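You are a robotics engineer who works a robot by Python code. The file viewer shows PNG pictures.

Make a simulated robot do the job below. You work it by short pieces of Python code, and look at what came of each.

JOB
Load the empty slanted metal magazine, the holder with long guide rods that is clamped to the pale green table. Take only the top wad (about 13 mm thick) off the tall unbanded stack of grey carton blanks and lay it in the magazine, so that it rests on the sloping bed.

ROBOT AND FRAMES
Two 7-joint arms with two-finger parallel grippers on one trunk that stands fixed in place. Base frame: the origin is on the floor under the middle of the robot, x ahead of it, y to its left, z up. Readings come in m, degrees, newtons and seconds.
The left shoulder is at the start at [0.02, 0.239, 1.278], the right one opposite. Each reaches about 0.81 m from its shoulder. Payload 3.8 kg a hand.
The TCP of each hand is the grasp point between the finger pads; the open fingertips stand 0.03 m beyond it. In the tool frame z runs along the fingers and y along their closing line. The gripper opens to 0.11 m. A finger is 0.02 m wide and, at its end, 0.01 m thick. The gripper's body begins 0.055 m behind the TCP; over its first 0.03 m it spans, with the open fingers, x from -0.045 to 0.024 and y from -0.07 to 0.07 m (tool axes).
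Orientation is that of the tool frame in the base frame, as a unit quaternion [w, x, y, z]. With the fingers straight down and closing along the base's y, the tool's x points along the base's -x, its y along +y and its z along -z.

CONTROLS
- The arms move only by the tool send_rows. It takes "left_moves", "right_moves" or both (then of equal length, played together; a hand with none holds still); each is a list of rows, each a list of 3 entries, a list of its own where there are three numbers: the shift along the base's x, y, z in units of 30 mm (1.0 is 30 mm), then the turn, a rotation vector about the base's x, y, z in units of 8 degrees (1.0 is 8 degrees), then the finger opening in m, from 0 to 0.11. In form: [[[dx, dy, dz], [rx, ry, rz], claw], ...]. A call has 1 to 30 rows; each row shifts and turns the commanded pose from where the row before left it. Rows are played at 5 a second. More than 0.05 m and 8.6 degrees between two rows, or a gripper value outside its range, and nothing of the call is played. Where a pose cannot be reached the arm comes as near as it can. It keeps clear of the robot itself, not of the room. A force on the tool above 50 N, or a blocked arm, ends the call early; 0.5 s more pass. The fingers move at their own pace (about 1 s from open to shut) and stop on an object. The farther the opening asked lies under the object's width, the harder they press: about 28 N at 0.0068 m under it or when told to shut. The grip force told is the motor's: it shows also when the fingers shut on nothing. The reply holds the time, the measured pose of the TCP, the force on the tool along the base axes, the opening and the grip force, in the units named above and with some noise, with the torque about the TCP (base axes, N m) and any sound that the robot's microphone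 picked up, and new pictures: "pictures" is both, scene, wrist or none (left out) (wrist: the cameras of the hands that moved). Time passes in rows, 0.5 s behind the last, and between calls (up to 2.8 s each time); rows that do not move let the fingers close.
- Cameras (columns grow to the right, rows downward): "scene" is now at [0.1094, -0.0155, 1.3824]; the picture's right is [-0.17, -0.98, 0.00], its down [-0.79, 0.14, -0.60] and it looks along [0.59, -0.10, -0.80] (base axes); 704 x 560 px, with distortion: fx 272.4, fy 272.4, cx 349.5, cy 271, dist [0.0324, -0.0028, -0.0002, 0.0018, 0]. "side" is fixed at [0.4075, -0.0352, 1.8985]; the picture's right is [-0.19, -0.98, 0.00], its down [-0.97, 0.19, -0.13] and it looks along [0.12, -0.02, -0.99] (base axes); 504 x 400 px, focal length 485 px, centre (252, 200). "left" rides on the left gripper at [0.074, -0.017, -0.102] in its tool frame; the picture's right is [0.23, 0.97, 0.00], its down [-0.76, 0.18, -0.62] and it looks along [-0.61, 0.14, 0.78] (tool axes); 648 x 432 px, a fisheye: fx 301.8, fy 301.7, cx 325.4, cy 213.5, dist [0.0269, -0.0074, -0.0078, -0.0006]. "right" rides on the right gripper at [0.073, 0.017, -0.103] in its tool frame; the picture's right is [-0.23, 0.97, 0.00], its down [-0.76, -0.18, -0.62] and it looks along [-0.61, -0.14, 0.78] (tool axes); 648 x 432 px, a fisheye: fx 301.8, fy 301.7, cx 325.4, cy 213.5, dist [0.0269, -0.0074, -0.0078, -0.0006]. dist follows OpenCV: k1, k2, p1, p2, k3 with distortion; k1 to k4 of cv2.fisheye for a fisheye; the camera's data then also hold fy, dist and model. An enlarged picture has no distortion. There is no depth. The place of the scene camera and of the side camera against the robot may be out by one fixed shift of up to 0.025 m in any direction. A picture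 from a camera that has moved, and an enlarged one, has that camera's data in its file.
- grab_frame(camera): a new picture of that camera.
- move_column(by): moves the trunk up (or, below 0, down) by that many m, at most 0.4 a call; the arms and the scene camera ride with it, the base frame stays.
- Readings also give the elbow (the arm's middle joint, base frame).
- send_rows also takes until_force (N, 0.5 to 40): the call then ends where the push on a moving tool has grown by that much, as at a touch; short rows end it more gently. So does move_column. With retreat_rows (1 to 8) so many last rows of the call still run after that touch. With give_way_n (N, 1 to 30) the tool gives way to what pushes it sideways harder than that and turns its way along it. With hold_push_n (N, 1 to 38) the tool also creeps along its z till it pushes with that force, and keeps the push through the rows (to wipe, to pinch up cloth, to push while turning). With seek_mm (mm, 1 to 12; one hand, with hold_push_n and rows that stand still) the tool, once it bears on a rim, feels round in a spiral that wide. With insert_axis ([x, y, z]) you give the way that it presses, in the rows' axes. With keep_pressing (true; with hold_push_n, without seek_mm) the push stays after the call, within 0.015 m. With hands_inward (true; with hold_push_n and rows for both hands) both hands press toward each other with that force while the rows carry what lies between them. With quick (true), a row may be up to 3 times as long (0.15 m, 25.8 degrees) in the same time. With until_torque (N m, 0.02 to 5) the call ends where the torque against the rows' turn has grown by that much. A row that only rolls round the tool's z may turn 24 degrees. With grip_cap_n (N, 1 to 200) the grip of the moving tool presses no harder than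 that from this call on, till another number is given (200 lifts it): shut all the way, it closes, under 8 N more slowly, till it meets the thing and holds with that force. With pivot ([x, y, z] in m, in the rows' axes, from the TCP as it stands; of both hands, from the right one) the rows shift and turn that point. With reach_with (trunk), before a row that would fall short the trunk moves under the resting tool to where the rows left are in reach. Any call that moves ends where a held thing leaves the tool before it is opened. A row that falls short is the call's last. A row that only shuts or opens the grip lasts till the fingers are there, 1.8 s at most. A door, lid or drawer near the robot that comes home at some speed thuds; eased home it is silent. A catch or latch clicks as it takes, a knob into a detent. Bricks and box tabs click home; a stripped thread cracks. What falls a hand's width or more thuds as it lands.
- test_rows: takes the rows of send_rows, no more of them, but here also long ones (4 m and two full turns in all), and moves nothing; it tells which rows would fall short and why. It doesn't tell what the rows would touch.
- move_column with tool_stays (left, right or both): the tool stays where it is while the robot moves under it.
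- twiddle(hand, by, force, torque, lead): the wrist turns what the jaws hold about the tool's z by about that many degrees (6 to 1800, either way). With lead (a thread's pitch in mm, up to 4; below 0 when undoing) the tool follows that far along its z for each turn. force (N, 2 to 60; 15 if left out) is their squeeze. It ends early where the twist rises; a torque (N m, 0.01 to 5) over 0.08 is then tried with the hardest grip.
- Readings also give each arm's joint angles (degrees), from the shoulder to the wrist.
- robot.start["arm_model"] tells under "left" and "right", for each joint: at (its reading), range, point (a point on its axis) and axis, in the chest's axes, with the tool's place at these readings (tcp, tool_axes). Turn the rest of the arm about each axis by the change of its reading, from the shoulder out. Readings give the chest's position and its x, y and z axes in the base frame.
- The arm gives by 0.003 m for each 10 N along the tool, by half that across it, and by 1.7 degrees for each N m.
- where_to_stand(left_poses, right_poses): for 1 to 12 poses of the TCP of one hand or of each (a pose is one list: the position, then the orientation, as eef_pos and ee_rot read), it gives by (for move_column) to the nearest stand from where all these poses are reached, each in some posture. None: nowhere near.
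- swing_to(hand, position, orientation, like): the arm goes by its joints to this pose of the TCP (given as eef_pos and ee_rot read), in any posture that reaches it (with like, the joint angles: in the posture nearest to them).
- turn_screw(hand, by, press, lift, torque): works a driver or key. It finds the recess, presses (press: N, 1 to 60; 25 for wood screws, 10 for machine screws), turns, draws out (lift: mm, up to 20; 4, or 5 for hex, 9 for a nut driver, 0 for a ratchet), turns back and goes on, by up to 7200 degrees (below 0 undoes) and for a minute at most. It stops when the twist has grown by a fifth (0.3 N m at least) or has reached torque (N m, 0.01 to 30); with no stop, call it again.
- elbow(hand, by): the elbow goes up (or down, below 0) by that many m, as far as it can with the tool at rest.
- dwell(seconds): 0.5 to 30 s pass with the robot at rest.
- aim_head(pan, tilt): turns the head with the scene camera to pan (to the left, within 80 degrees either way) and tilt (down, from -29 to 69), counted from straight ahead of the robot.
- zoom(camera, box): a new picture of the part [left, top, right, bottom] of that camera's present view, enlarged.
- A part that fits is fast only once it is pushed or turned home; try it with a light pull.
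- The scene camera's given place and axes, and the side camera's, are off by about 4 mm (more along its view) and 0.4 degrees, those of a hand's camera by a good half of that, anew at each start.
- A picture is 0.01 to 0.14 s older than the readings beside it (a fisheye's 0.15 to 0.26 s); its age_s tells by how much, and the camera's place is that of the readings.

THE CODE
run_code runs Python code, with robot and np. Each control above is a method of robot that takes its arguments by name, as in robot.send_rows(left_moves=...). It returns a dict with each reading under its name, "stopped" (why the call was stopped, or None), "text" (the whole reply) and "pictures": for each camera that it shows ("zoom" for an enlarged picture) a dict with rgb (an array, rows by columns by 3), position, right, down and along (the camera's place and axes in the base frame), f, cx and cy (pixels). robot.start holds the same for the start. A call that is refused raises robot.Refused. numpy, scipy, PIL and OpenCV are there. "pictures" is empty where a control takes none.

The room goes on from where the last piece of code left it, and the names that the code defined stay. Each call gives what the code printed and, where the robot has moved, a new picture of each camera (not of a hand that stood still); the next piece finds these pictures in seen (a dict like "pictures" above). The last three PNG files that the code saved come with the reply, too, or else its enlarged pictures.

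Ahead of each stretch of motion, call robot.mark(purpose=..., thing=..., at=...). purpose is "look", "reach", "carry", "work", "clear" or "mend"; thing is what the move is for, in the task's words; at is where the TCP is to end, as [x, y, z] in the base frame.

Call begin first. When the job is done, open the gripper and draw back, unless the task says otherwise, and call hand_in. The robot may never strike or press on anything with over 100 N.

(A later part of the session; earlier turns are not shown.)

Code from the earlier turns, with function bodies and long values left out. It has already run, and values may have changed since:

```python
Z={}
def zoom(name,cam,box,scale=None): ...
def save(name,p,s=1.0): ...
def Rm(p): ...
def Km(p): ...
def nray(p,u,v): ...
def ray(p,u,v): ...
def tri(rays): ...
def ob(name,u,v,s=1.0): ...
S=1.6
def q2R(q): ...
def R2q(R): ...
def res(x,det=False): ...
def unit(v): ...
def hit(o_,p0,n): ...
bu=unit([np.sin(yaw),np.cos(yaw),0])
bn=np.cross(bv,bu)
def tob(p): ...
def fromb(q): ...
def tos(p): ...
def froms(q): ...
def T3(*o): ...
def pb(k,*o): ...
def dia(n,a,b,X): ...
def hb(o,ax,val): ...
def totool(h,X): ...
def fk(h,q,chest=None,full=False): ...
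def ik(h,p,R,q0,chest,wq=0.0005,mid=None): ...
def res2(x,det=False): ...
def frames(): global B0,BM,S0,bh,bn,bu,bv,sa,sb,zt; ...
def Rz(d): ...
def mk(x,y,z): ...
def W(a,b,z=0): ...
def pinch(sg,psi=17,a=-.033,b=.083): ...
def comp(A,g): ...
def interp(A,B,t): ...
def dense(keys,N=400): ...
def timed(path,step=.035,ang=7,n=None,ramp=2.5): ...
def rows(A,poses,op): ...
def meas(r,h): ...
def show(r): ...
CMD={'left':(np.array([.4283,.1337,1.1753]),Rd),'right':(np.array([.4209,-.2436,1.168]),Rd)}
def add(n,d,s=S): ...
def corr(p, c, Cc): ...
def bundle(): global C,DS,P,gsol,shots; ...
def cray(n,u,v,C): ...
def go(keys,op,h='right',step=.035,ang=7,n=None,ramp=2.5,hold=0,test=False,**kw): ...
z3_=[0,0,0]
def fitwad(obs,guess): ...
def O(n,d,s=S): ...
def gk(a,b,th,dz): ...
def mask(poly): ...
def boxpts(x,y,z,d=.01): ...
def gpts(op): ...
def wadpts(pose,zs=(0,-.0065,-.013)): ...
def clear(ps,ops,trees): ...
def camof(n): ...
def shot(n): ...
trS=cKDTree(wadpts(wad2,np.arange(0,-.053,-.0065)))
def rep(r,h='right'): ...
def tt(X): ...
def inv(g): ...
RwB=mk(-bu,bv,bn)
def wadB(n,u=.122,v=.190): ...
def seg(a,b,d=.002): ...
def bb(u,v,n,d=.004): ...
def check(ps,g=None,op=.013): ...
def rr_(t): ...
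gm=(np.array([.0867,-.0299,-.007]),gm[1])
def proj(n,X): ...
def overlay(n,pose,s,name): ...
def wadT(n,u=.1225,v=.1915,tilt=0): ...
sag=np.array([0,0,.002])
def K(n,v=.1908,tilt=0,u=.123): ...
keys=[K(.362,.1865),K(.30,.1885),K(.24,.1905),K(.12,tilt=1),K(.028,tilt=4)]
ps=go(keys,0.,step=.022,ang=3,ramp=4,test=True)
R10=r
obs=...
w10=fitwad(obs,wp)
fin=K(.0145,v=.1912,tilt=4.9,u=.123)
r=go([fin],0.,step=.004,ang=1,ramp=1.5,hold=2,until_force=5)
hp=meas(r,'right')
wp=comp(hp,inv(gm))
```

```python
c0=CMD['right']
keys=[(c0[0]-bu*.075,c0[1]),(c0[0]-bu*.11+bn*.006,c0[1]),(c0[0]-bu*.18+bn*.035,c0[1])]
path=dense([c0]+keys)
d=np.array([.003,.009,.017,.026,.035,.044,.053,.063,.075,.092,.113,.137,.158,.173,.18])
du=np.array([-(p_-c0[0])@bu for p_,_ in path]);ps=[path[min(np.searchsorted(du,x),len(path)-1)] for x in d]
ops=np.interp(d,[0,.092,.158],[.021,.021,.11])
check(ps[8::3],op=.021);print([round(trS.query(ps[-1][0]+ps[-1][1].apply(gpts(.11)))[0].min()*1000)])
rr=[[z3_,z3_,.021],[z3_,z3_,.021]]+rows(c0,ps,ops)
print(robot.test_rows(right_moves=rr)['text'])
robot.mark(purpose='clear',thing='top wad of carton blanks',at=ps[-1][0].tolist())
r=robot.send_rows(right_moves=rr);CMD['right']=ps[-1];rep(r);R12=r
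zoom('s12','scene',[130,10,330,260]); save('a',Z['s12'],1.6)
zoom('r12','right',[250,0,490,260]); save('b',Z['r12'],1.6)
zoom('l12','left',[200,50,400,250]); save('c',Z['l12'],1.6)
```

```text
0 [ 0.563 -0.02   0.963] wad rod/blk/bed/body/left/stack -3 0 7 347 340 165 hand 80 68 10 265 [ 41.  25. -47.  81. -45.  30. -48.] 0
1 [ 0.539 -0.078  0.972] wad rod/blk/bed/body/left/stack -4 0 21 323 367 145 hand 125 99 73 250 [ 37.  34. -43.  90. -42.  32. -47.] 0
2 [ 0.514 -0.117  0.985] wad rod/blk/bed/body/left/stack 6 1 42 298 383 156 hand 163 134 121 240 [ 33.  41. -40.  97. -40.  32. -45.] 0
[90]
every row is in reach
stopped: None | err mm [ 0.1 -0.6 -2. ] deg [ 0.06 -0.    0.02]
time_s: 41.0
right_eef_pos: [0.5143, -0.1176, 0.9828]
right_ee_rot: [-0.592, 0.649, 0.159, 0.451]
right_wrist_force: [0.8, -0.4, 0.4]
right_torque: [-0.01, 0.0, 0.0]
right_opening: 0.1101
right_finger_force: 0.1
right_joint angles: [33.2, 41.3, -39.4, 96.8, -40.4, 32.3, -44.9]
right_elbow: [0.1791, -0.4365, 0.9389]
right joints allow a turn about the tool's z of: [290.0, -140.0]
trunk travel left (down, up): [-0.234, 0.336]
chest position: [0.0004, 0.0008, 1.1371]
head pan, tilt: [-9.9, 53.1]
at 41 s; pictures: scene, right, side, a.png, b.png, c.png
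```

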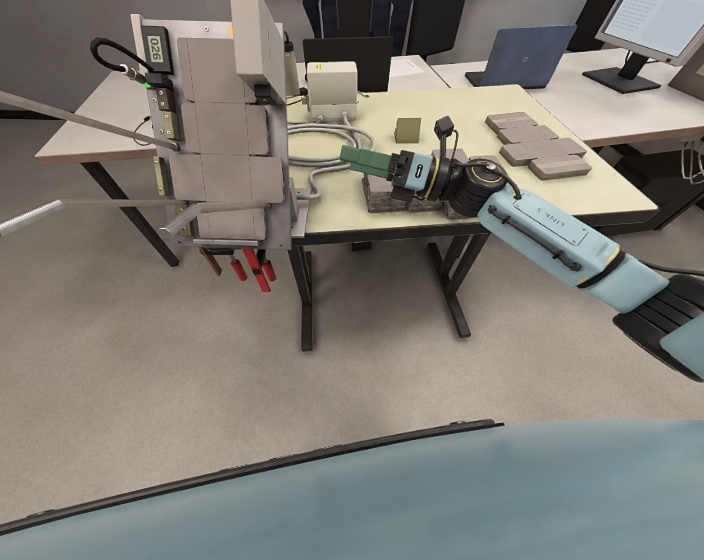

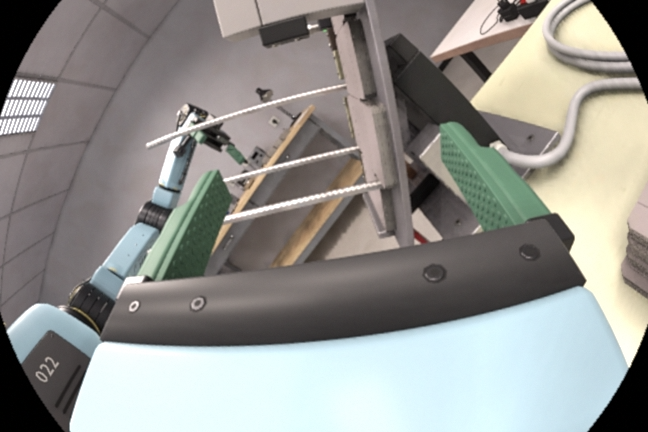

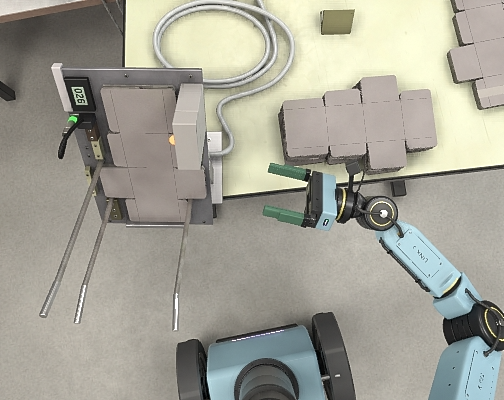

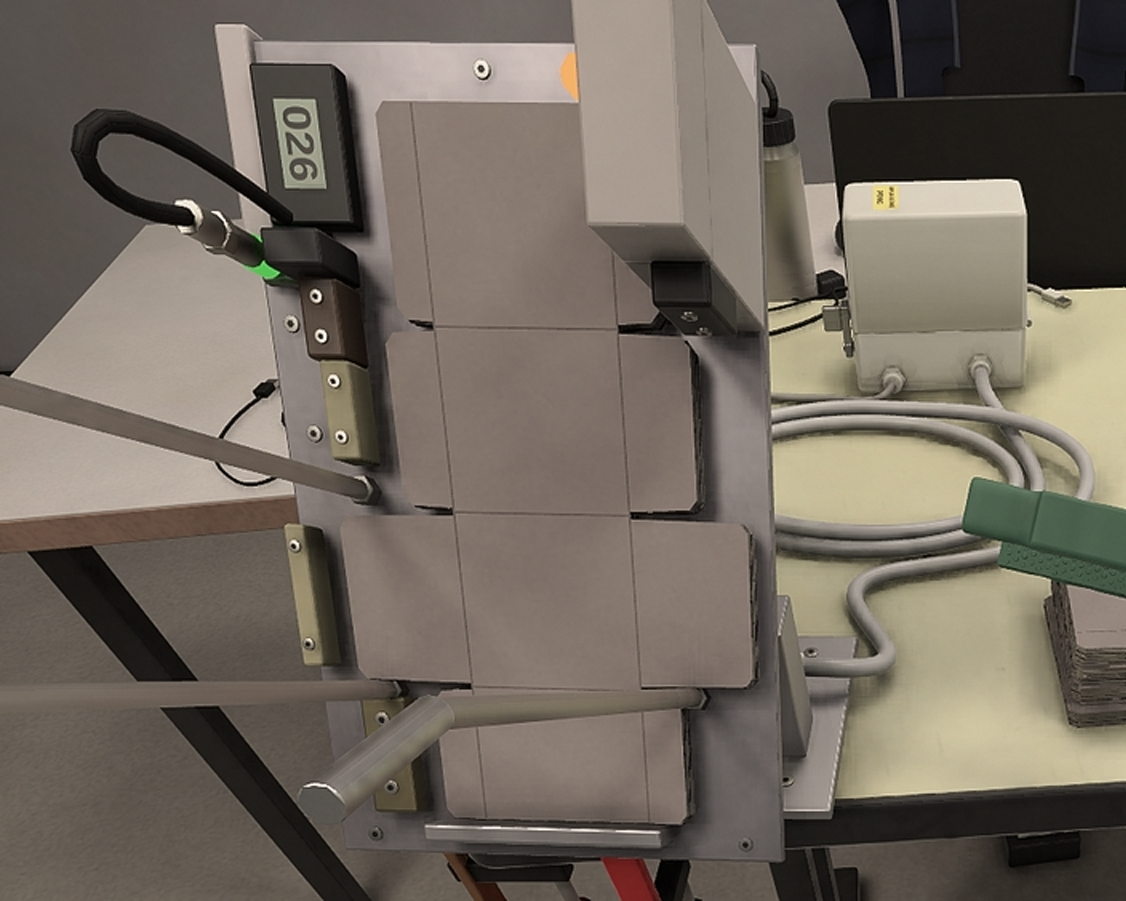

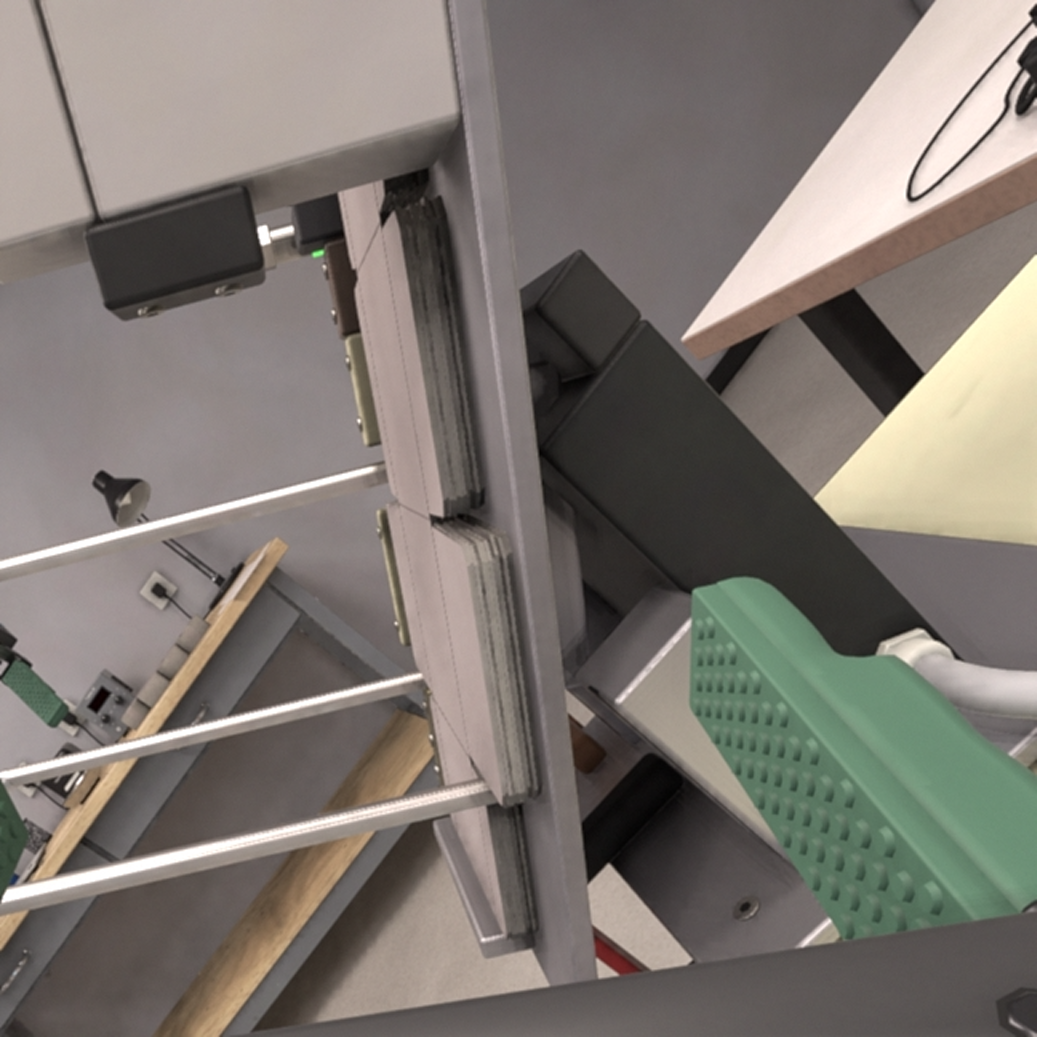

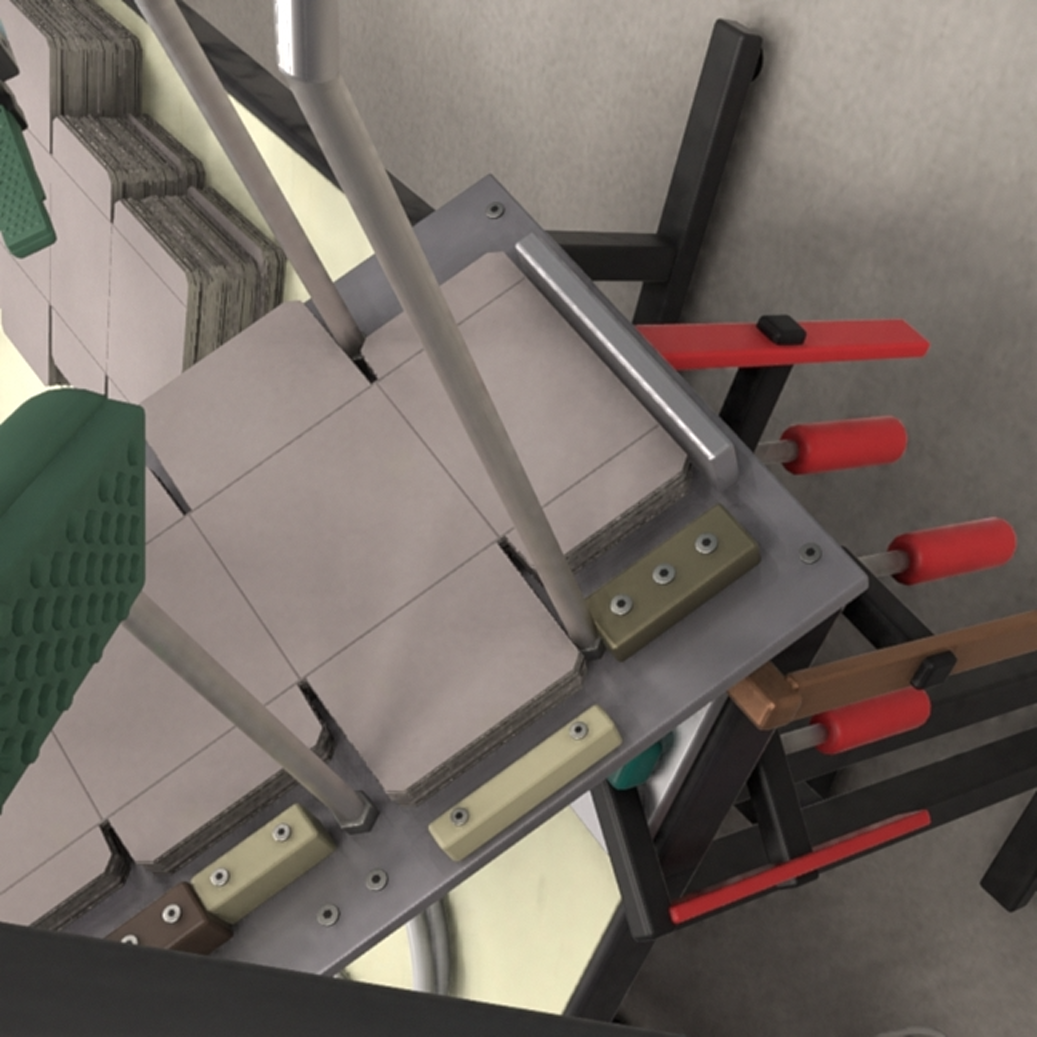

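```python
obs=O('s12',dict(c0n=(411,102),c1n=(434,326),c1f=(616,329),c2n=(454,513),c2f=(629,516),c3n=(473,688),c4n=(485,815),c4f=(647,820)))+O('l12',dict(c1n=(104,822),c2n=(302,679),c3n=(504,536),c4n=(659,426),c2f=(190,514),c3f=(376,381),c4f=(525,278)))
wf=fitwad(obs,wadT(0,u=.117,v=.188));print('centre of top face',tob(wf[0])*1000,'angles to bed',np.degrees((RwB.inv()*wf[1]).as_rotvec()))
for q in[(-54,-105),(-54,105),(-166,-66),(-166,66),(166,-62),(166,65)]: print(q,(tob(wf[0]+wf[1].apply(W(q[0]/1000,q[1]/1000,-.013)))*1000).round(1))
zoom('t12','side',[270,50,490,225]);save('a',Z['t12'],2)
zoom('t12m','side',[40,50,260,240]);save('b',Z['t12m'],2)
d=np.abs(robot.grab_frame(camera='side')['pictures']['side']['rgb'].astype(int)-Z['side0']['rgb']).mean(2)
print('change: bundle',d[0:110,445:504].mean().round(1),'olive card',d[5:40,315:360].mean().round(1),'cable',d[0:70,150:300].mean().round(1))
```

```text
res mm [0.2 0.5 0.3 0.1 0.4 0.6 1.4 1.4 0.5 0.4 1.8 0.7 0.3 0.5 0.3]
centre of top face [114.4126 188.6829  15.8563] angles to bed [ 0.3357 -0.4177 -0.0878]
(-54, -105) [219.4 134.9   1.8]
(-54, 105) [  9.4 134.6   3.3]
(-166, -66) [180.6  22.9   1.4]
(-166, 66) [48.6 22.7  2.4]
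(166, -62) [176.1 354.9   3.4]
(166, 65) [ 49.1 354.7   4.3]
change: bundle 1.7 olive card 2.1 cable 2.5
at 41 s; pictures: a.png, b.png
```

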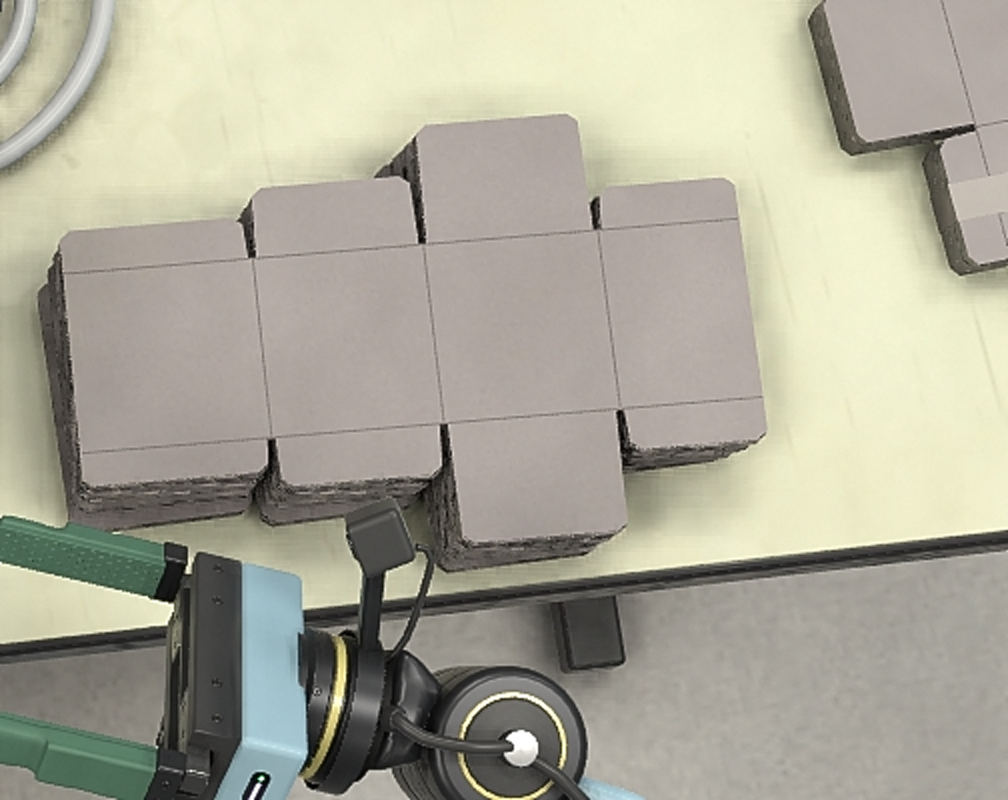

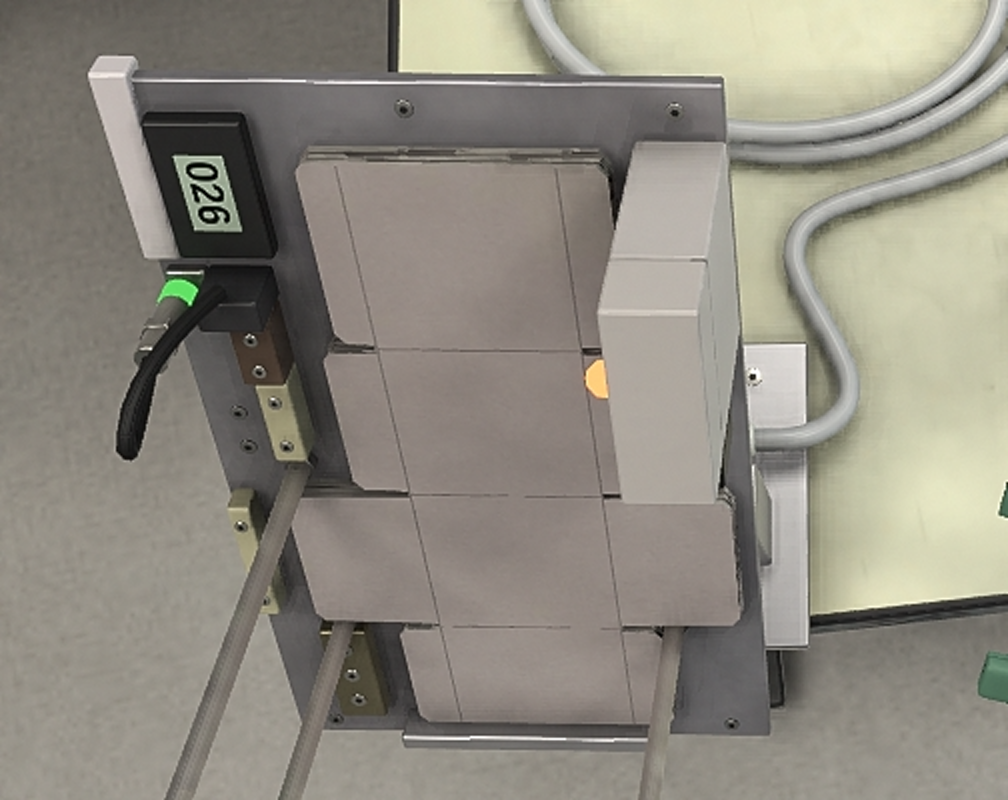

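```python
zoom('r13','right',[345,90,425,250]); save('a',Z['r13'],1.6)
zoom('r14','right',[325,10,405,110]); save('b',Z['r14'],1.6)
```

```text
at 41 s; pictures: a.png, b.png
```

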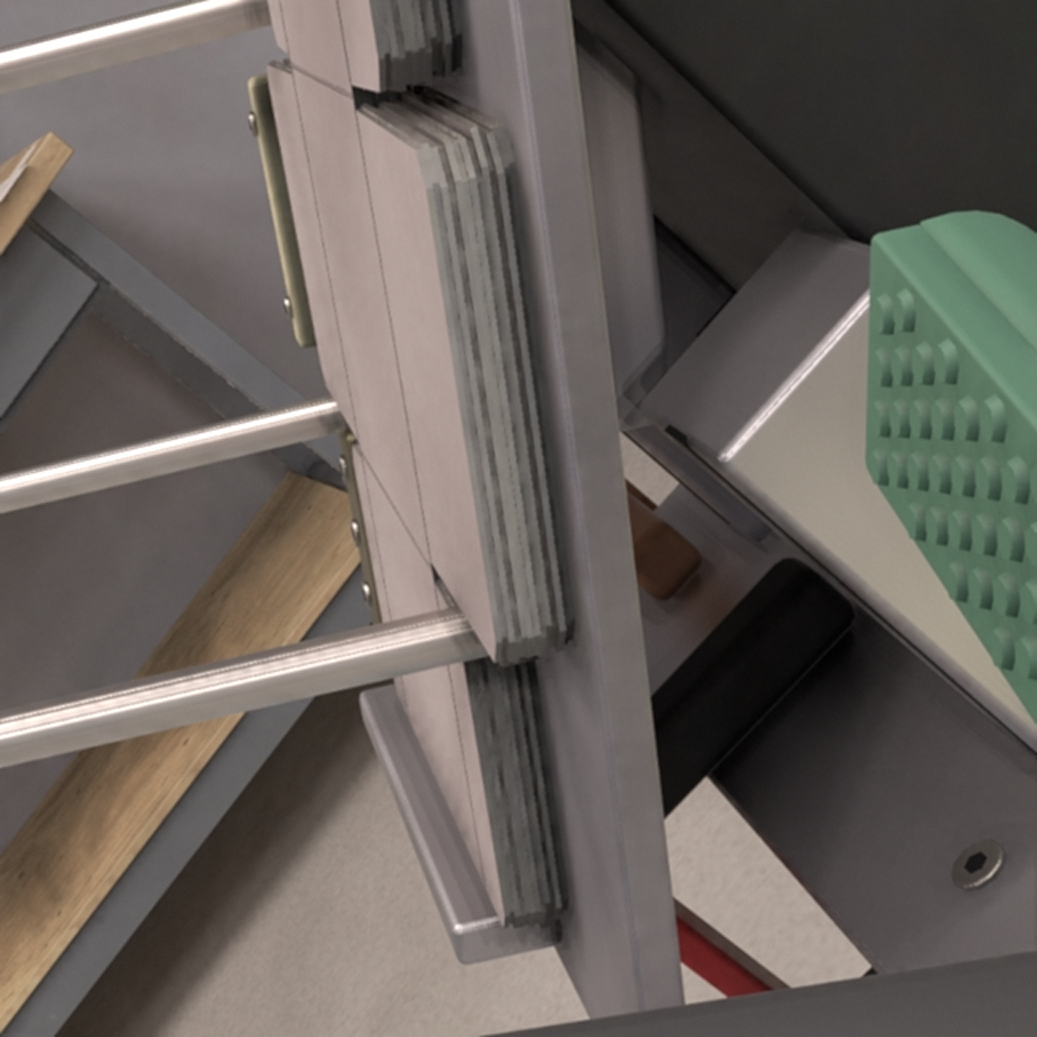

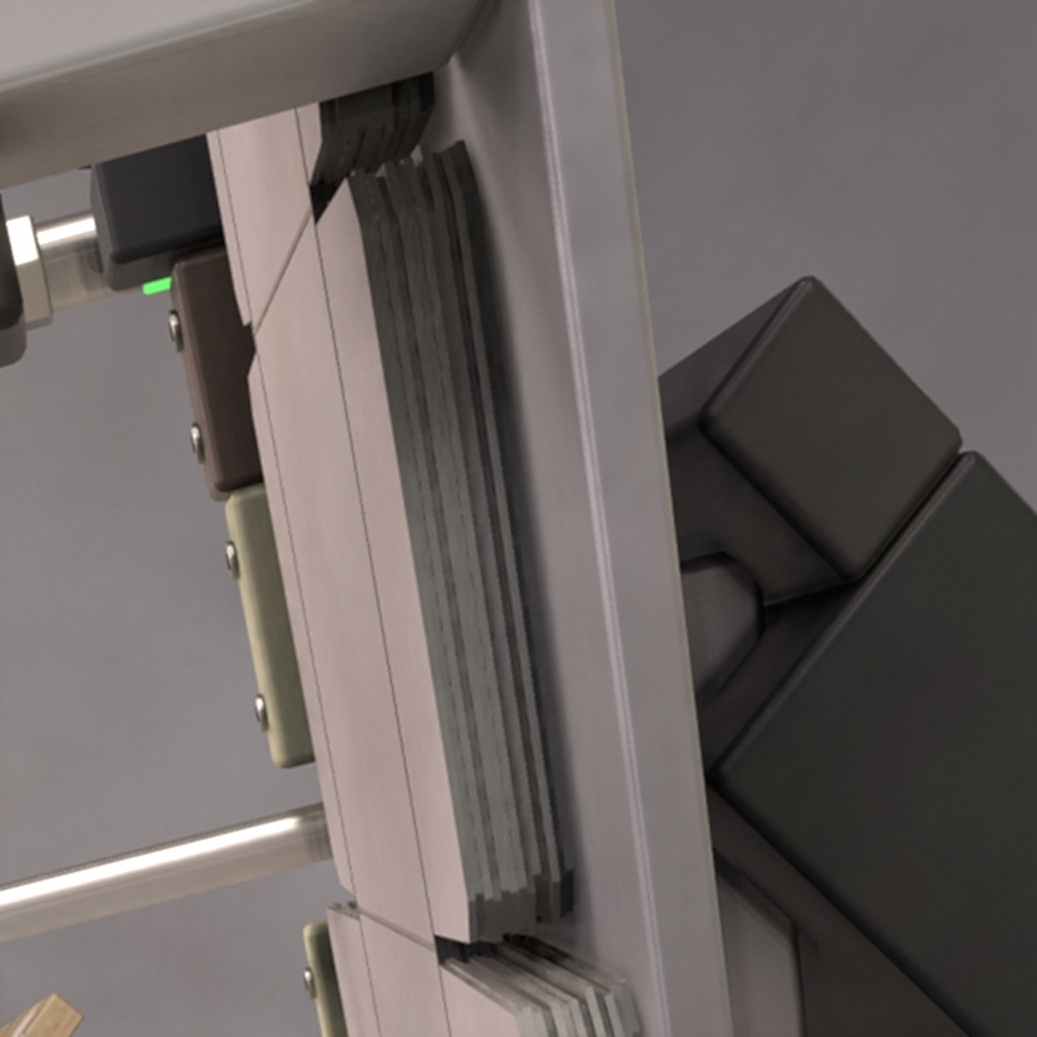

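```python
print('wad underside',hb(ob('r13',514,170,S),0,.0094),hb(ob('r13',573,630,S),0,.0094),hb(ob('r13',566,905,S),0,.0486),hb(ob('r14',572,875,S),0,.035))
print('bed edge',hb(ob('r13',537,170,S),0,.0005),hb(ob('r13',596,630,S),0,.0005),hb(ob('r13',626,905,S),0,.0005),hb(ob('r14',648,875,S),0,.0005),'ledge foot',hb(ob('r13',557,946,S),0,.061))
```

```text
wad underside [  9.4 165.7   3.4] [ 9.4 95.   3.5] [48.6 21.8  3.6] [ 35.  182.2   3.4]
bed edge [  0.5 166.5   2.1] [ 0.5 97.9  1.8] [ 0.5 48.7  2.5] [  0.5 183.5   2.1] ledge foot [61.   5.1  4.3]
at 41 s; pictures: none, as the robot has not moved
```

Request:
hand_in()

```text
Handed in.
```

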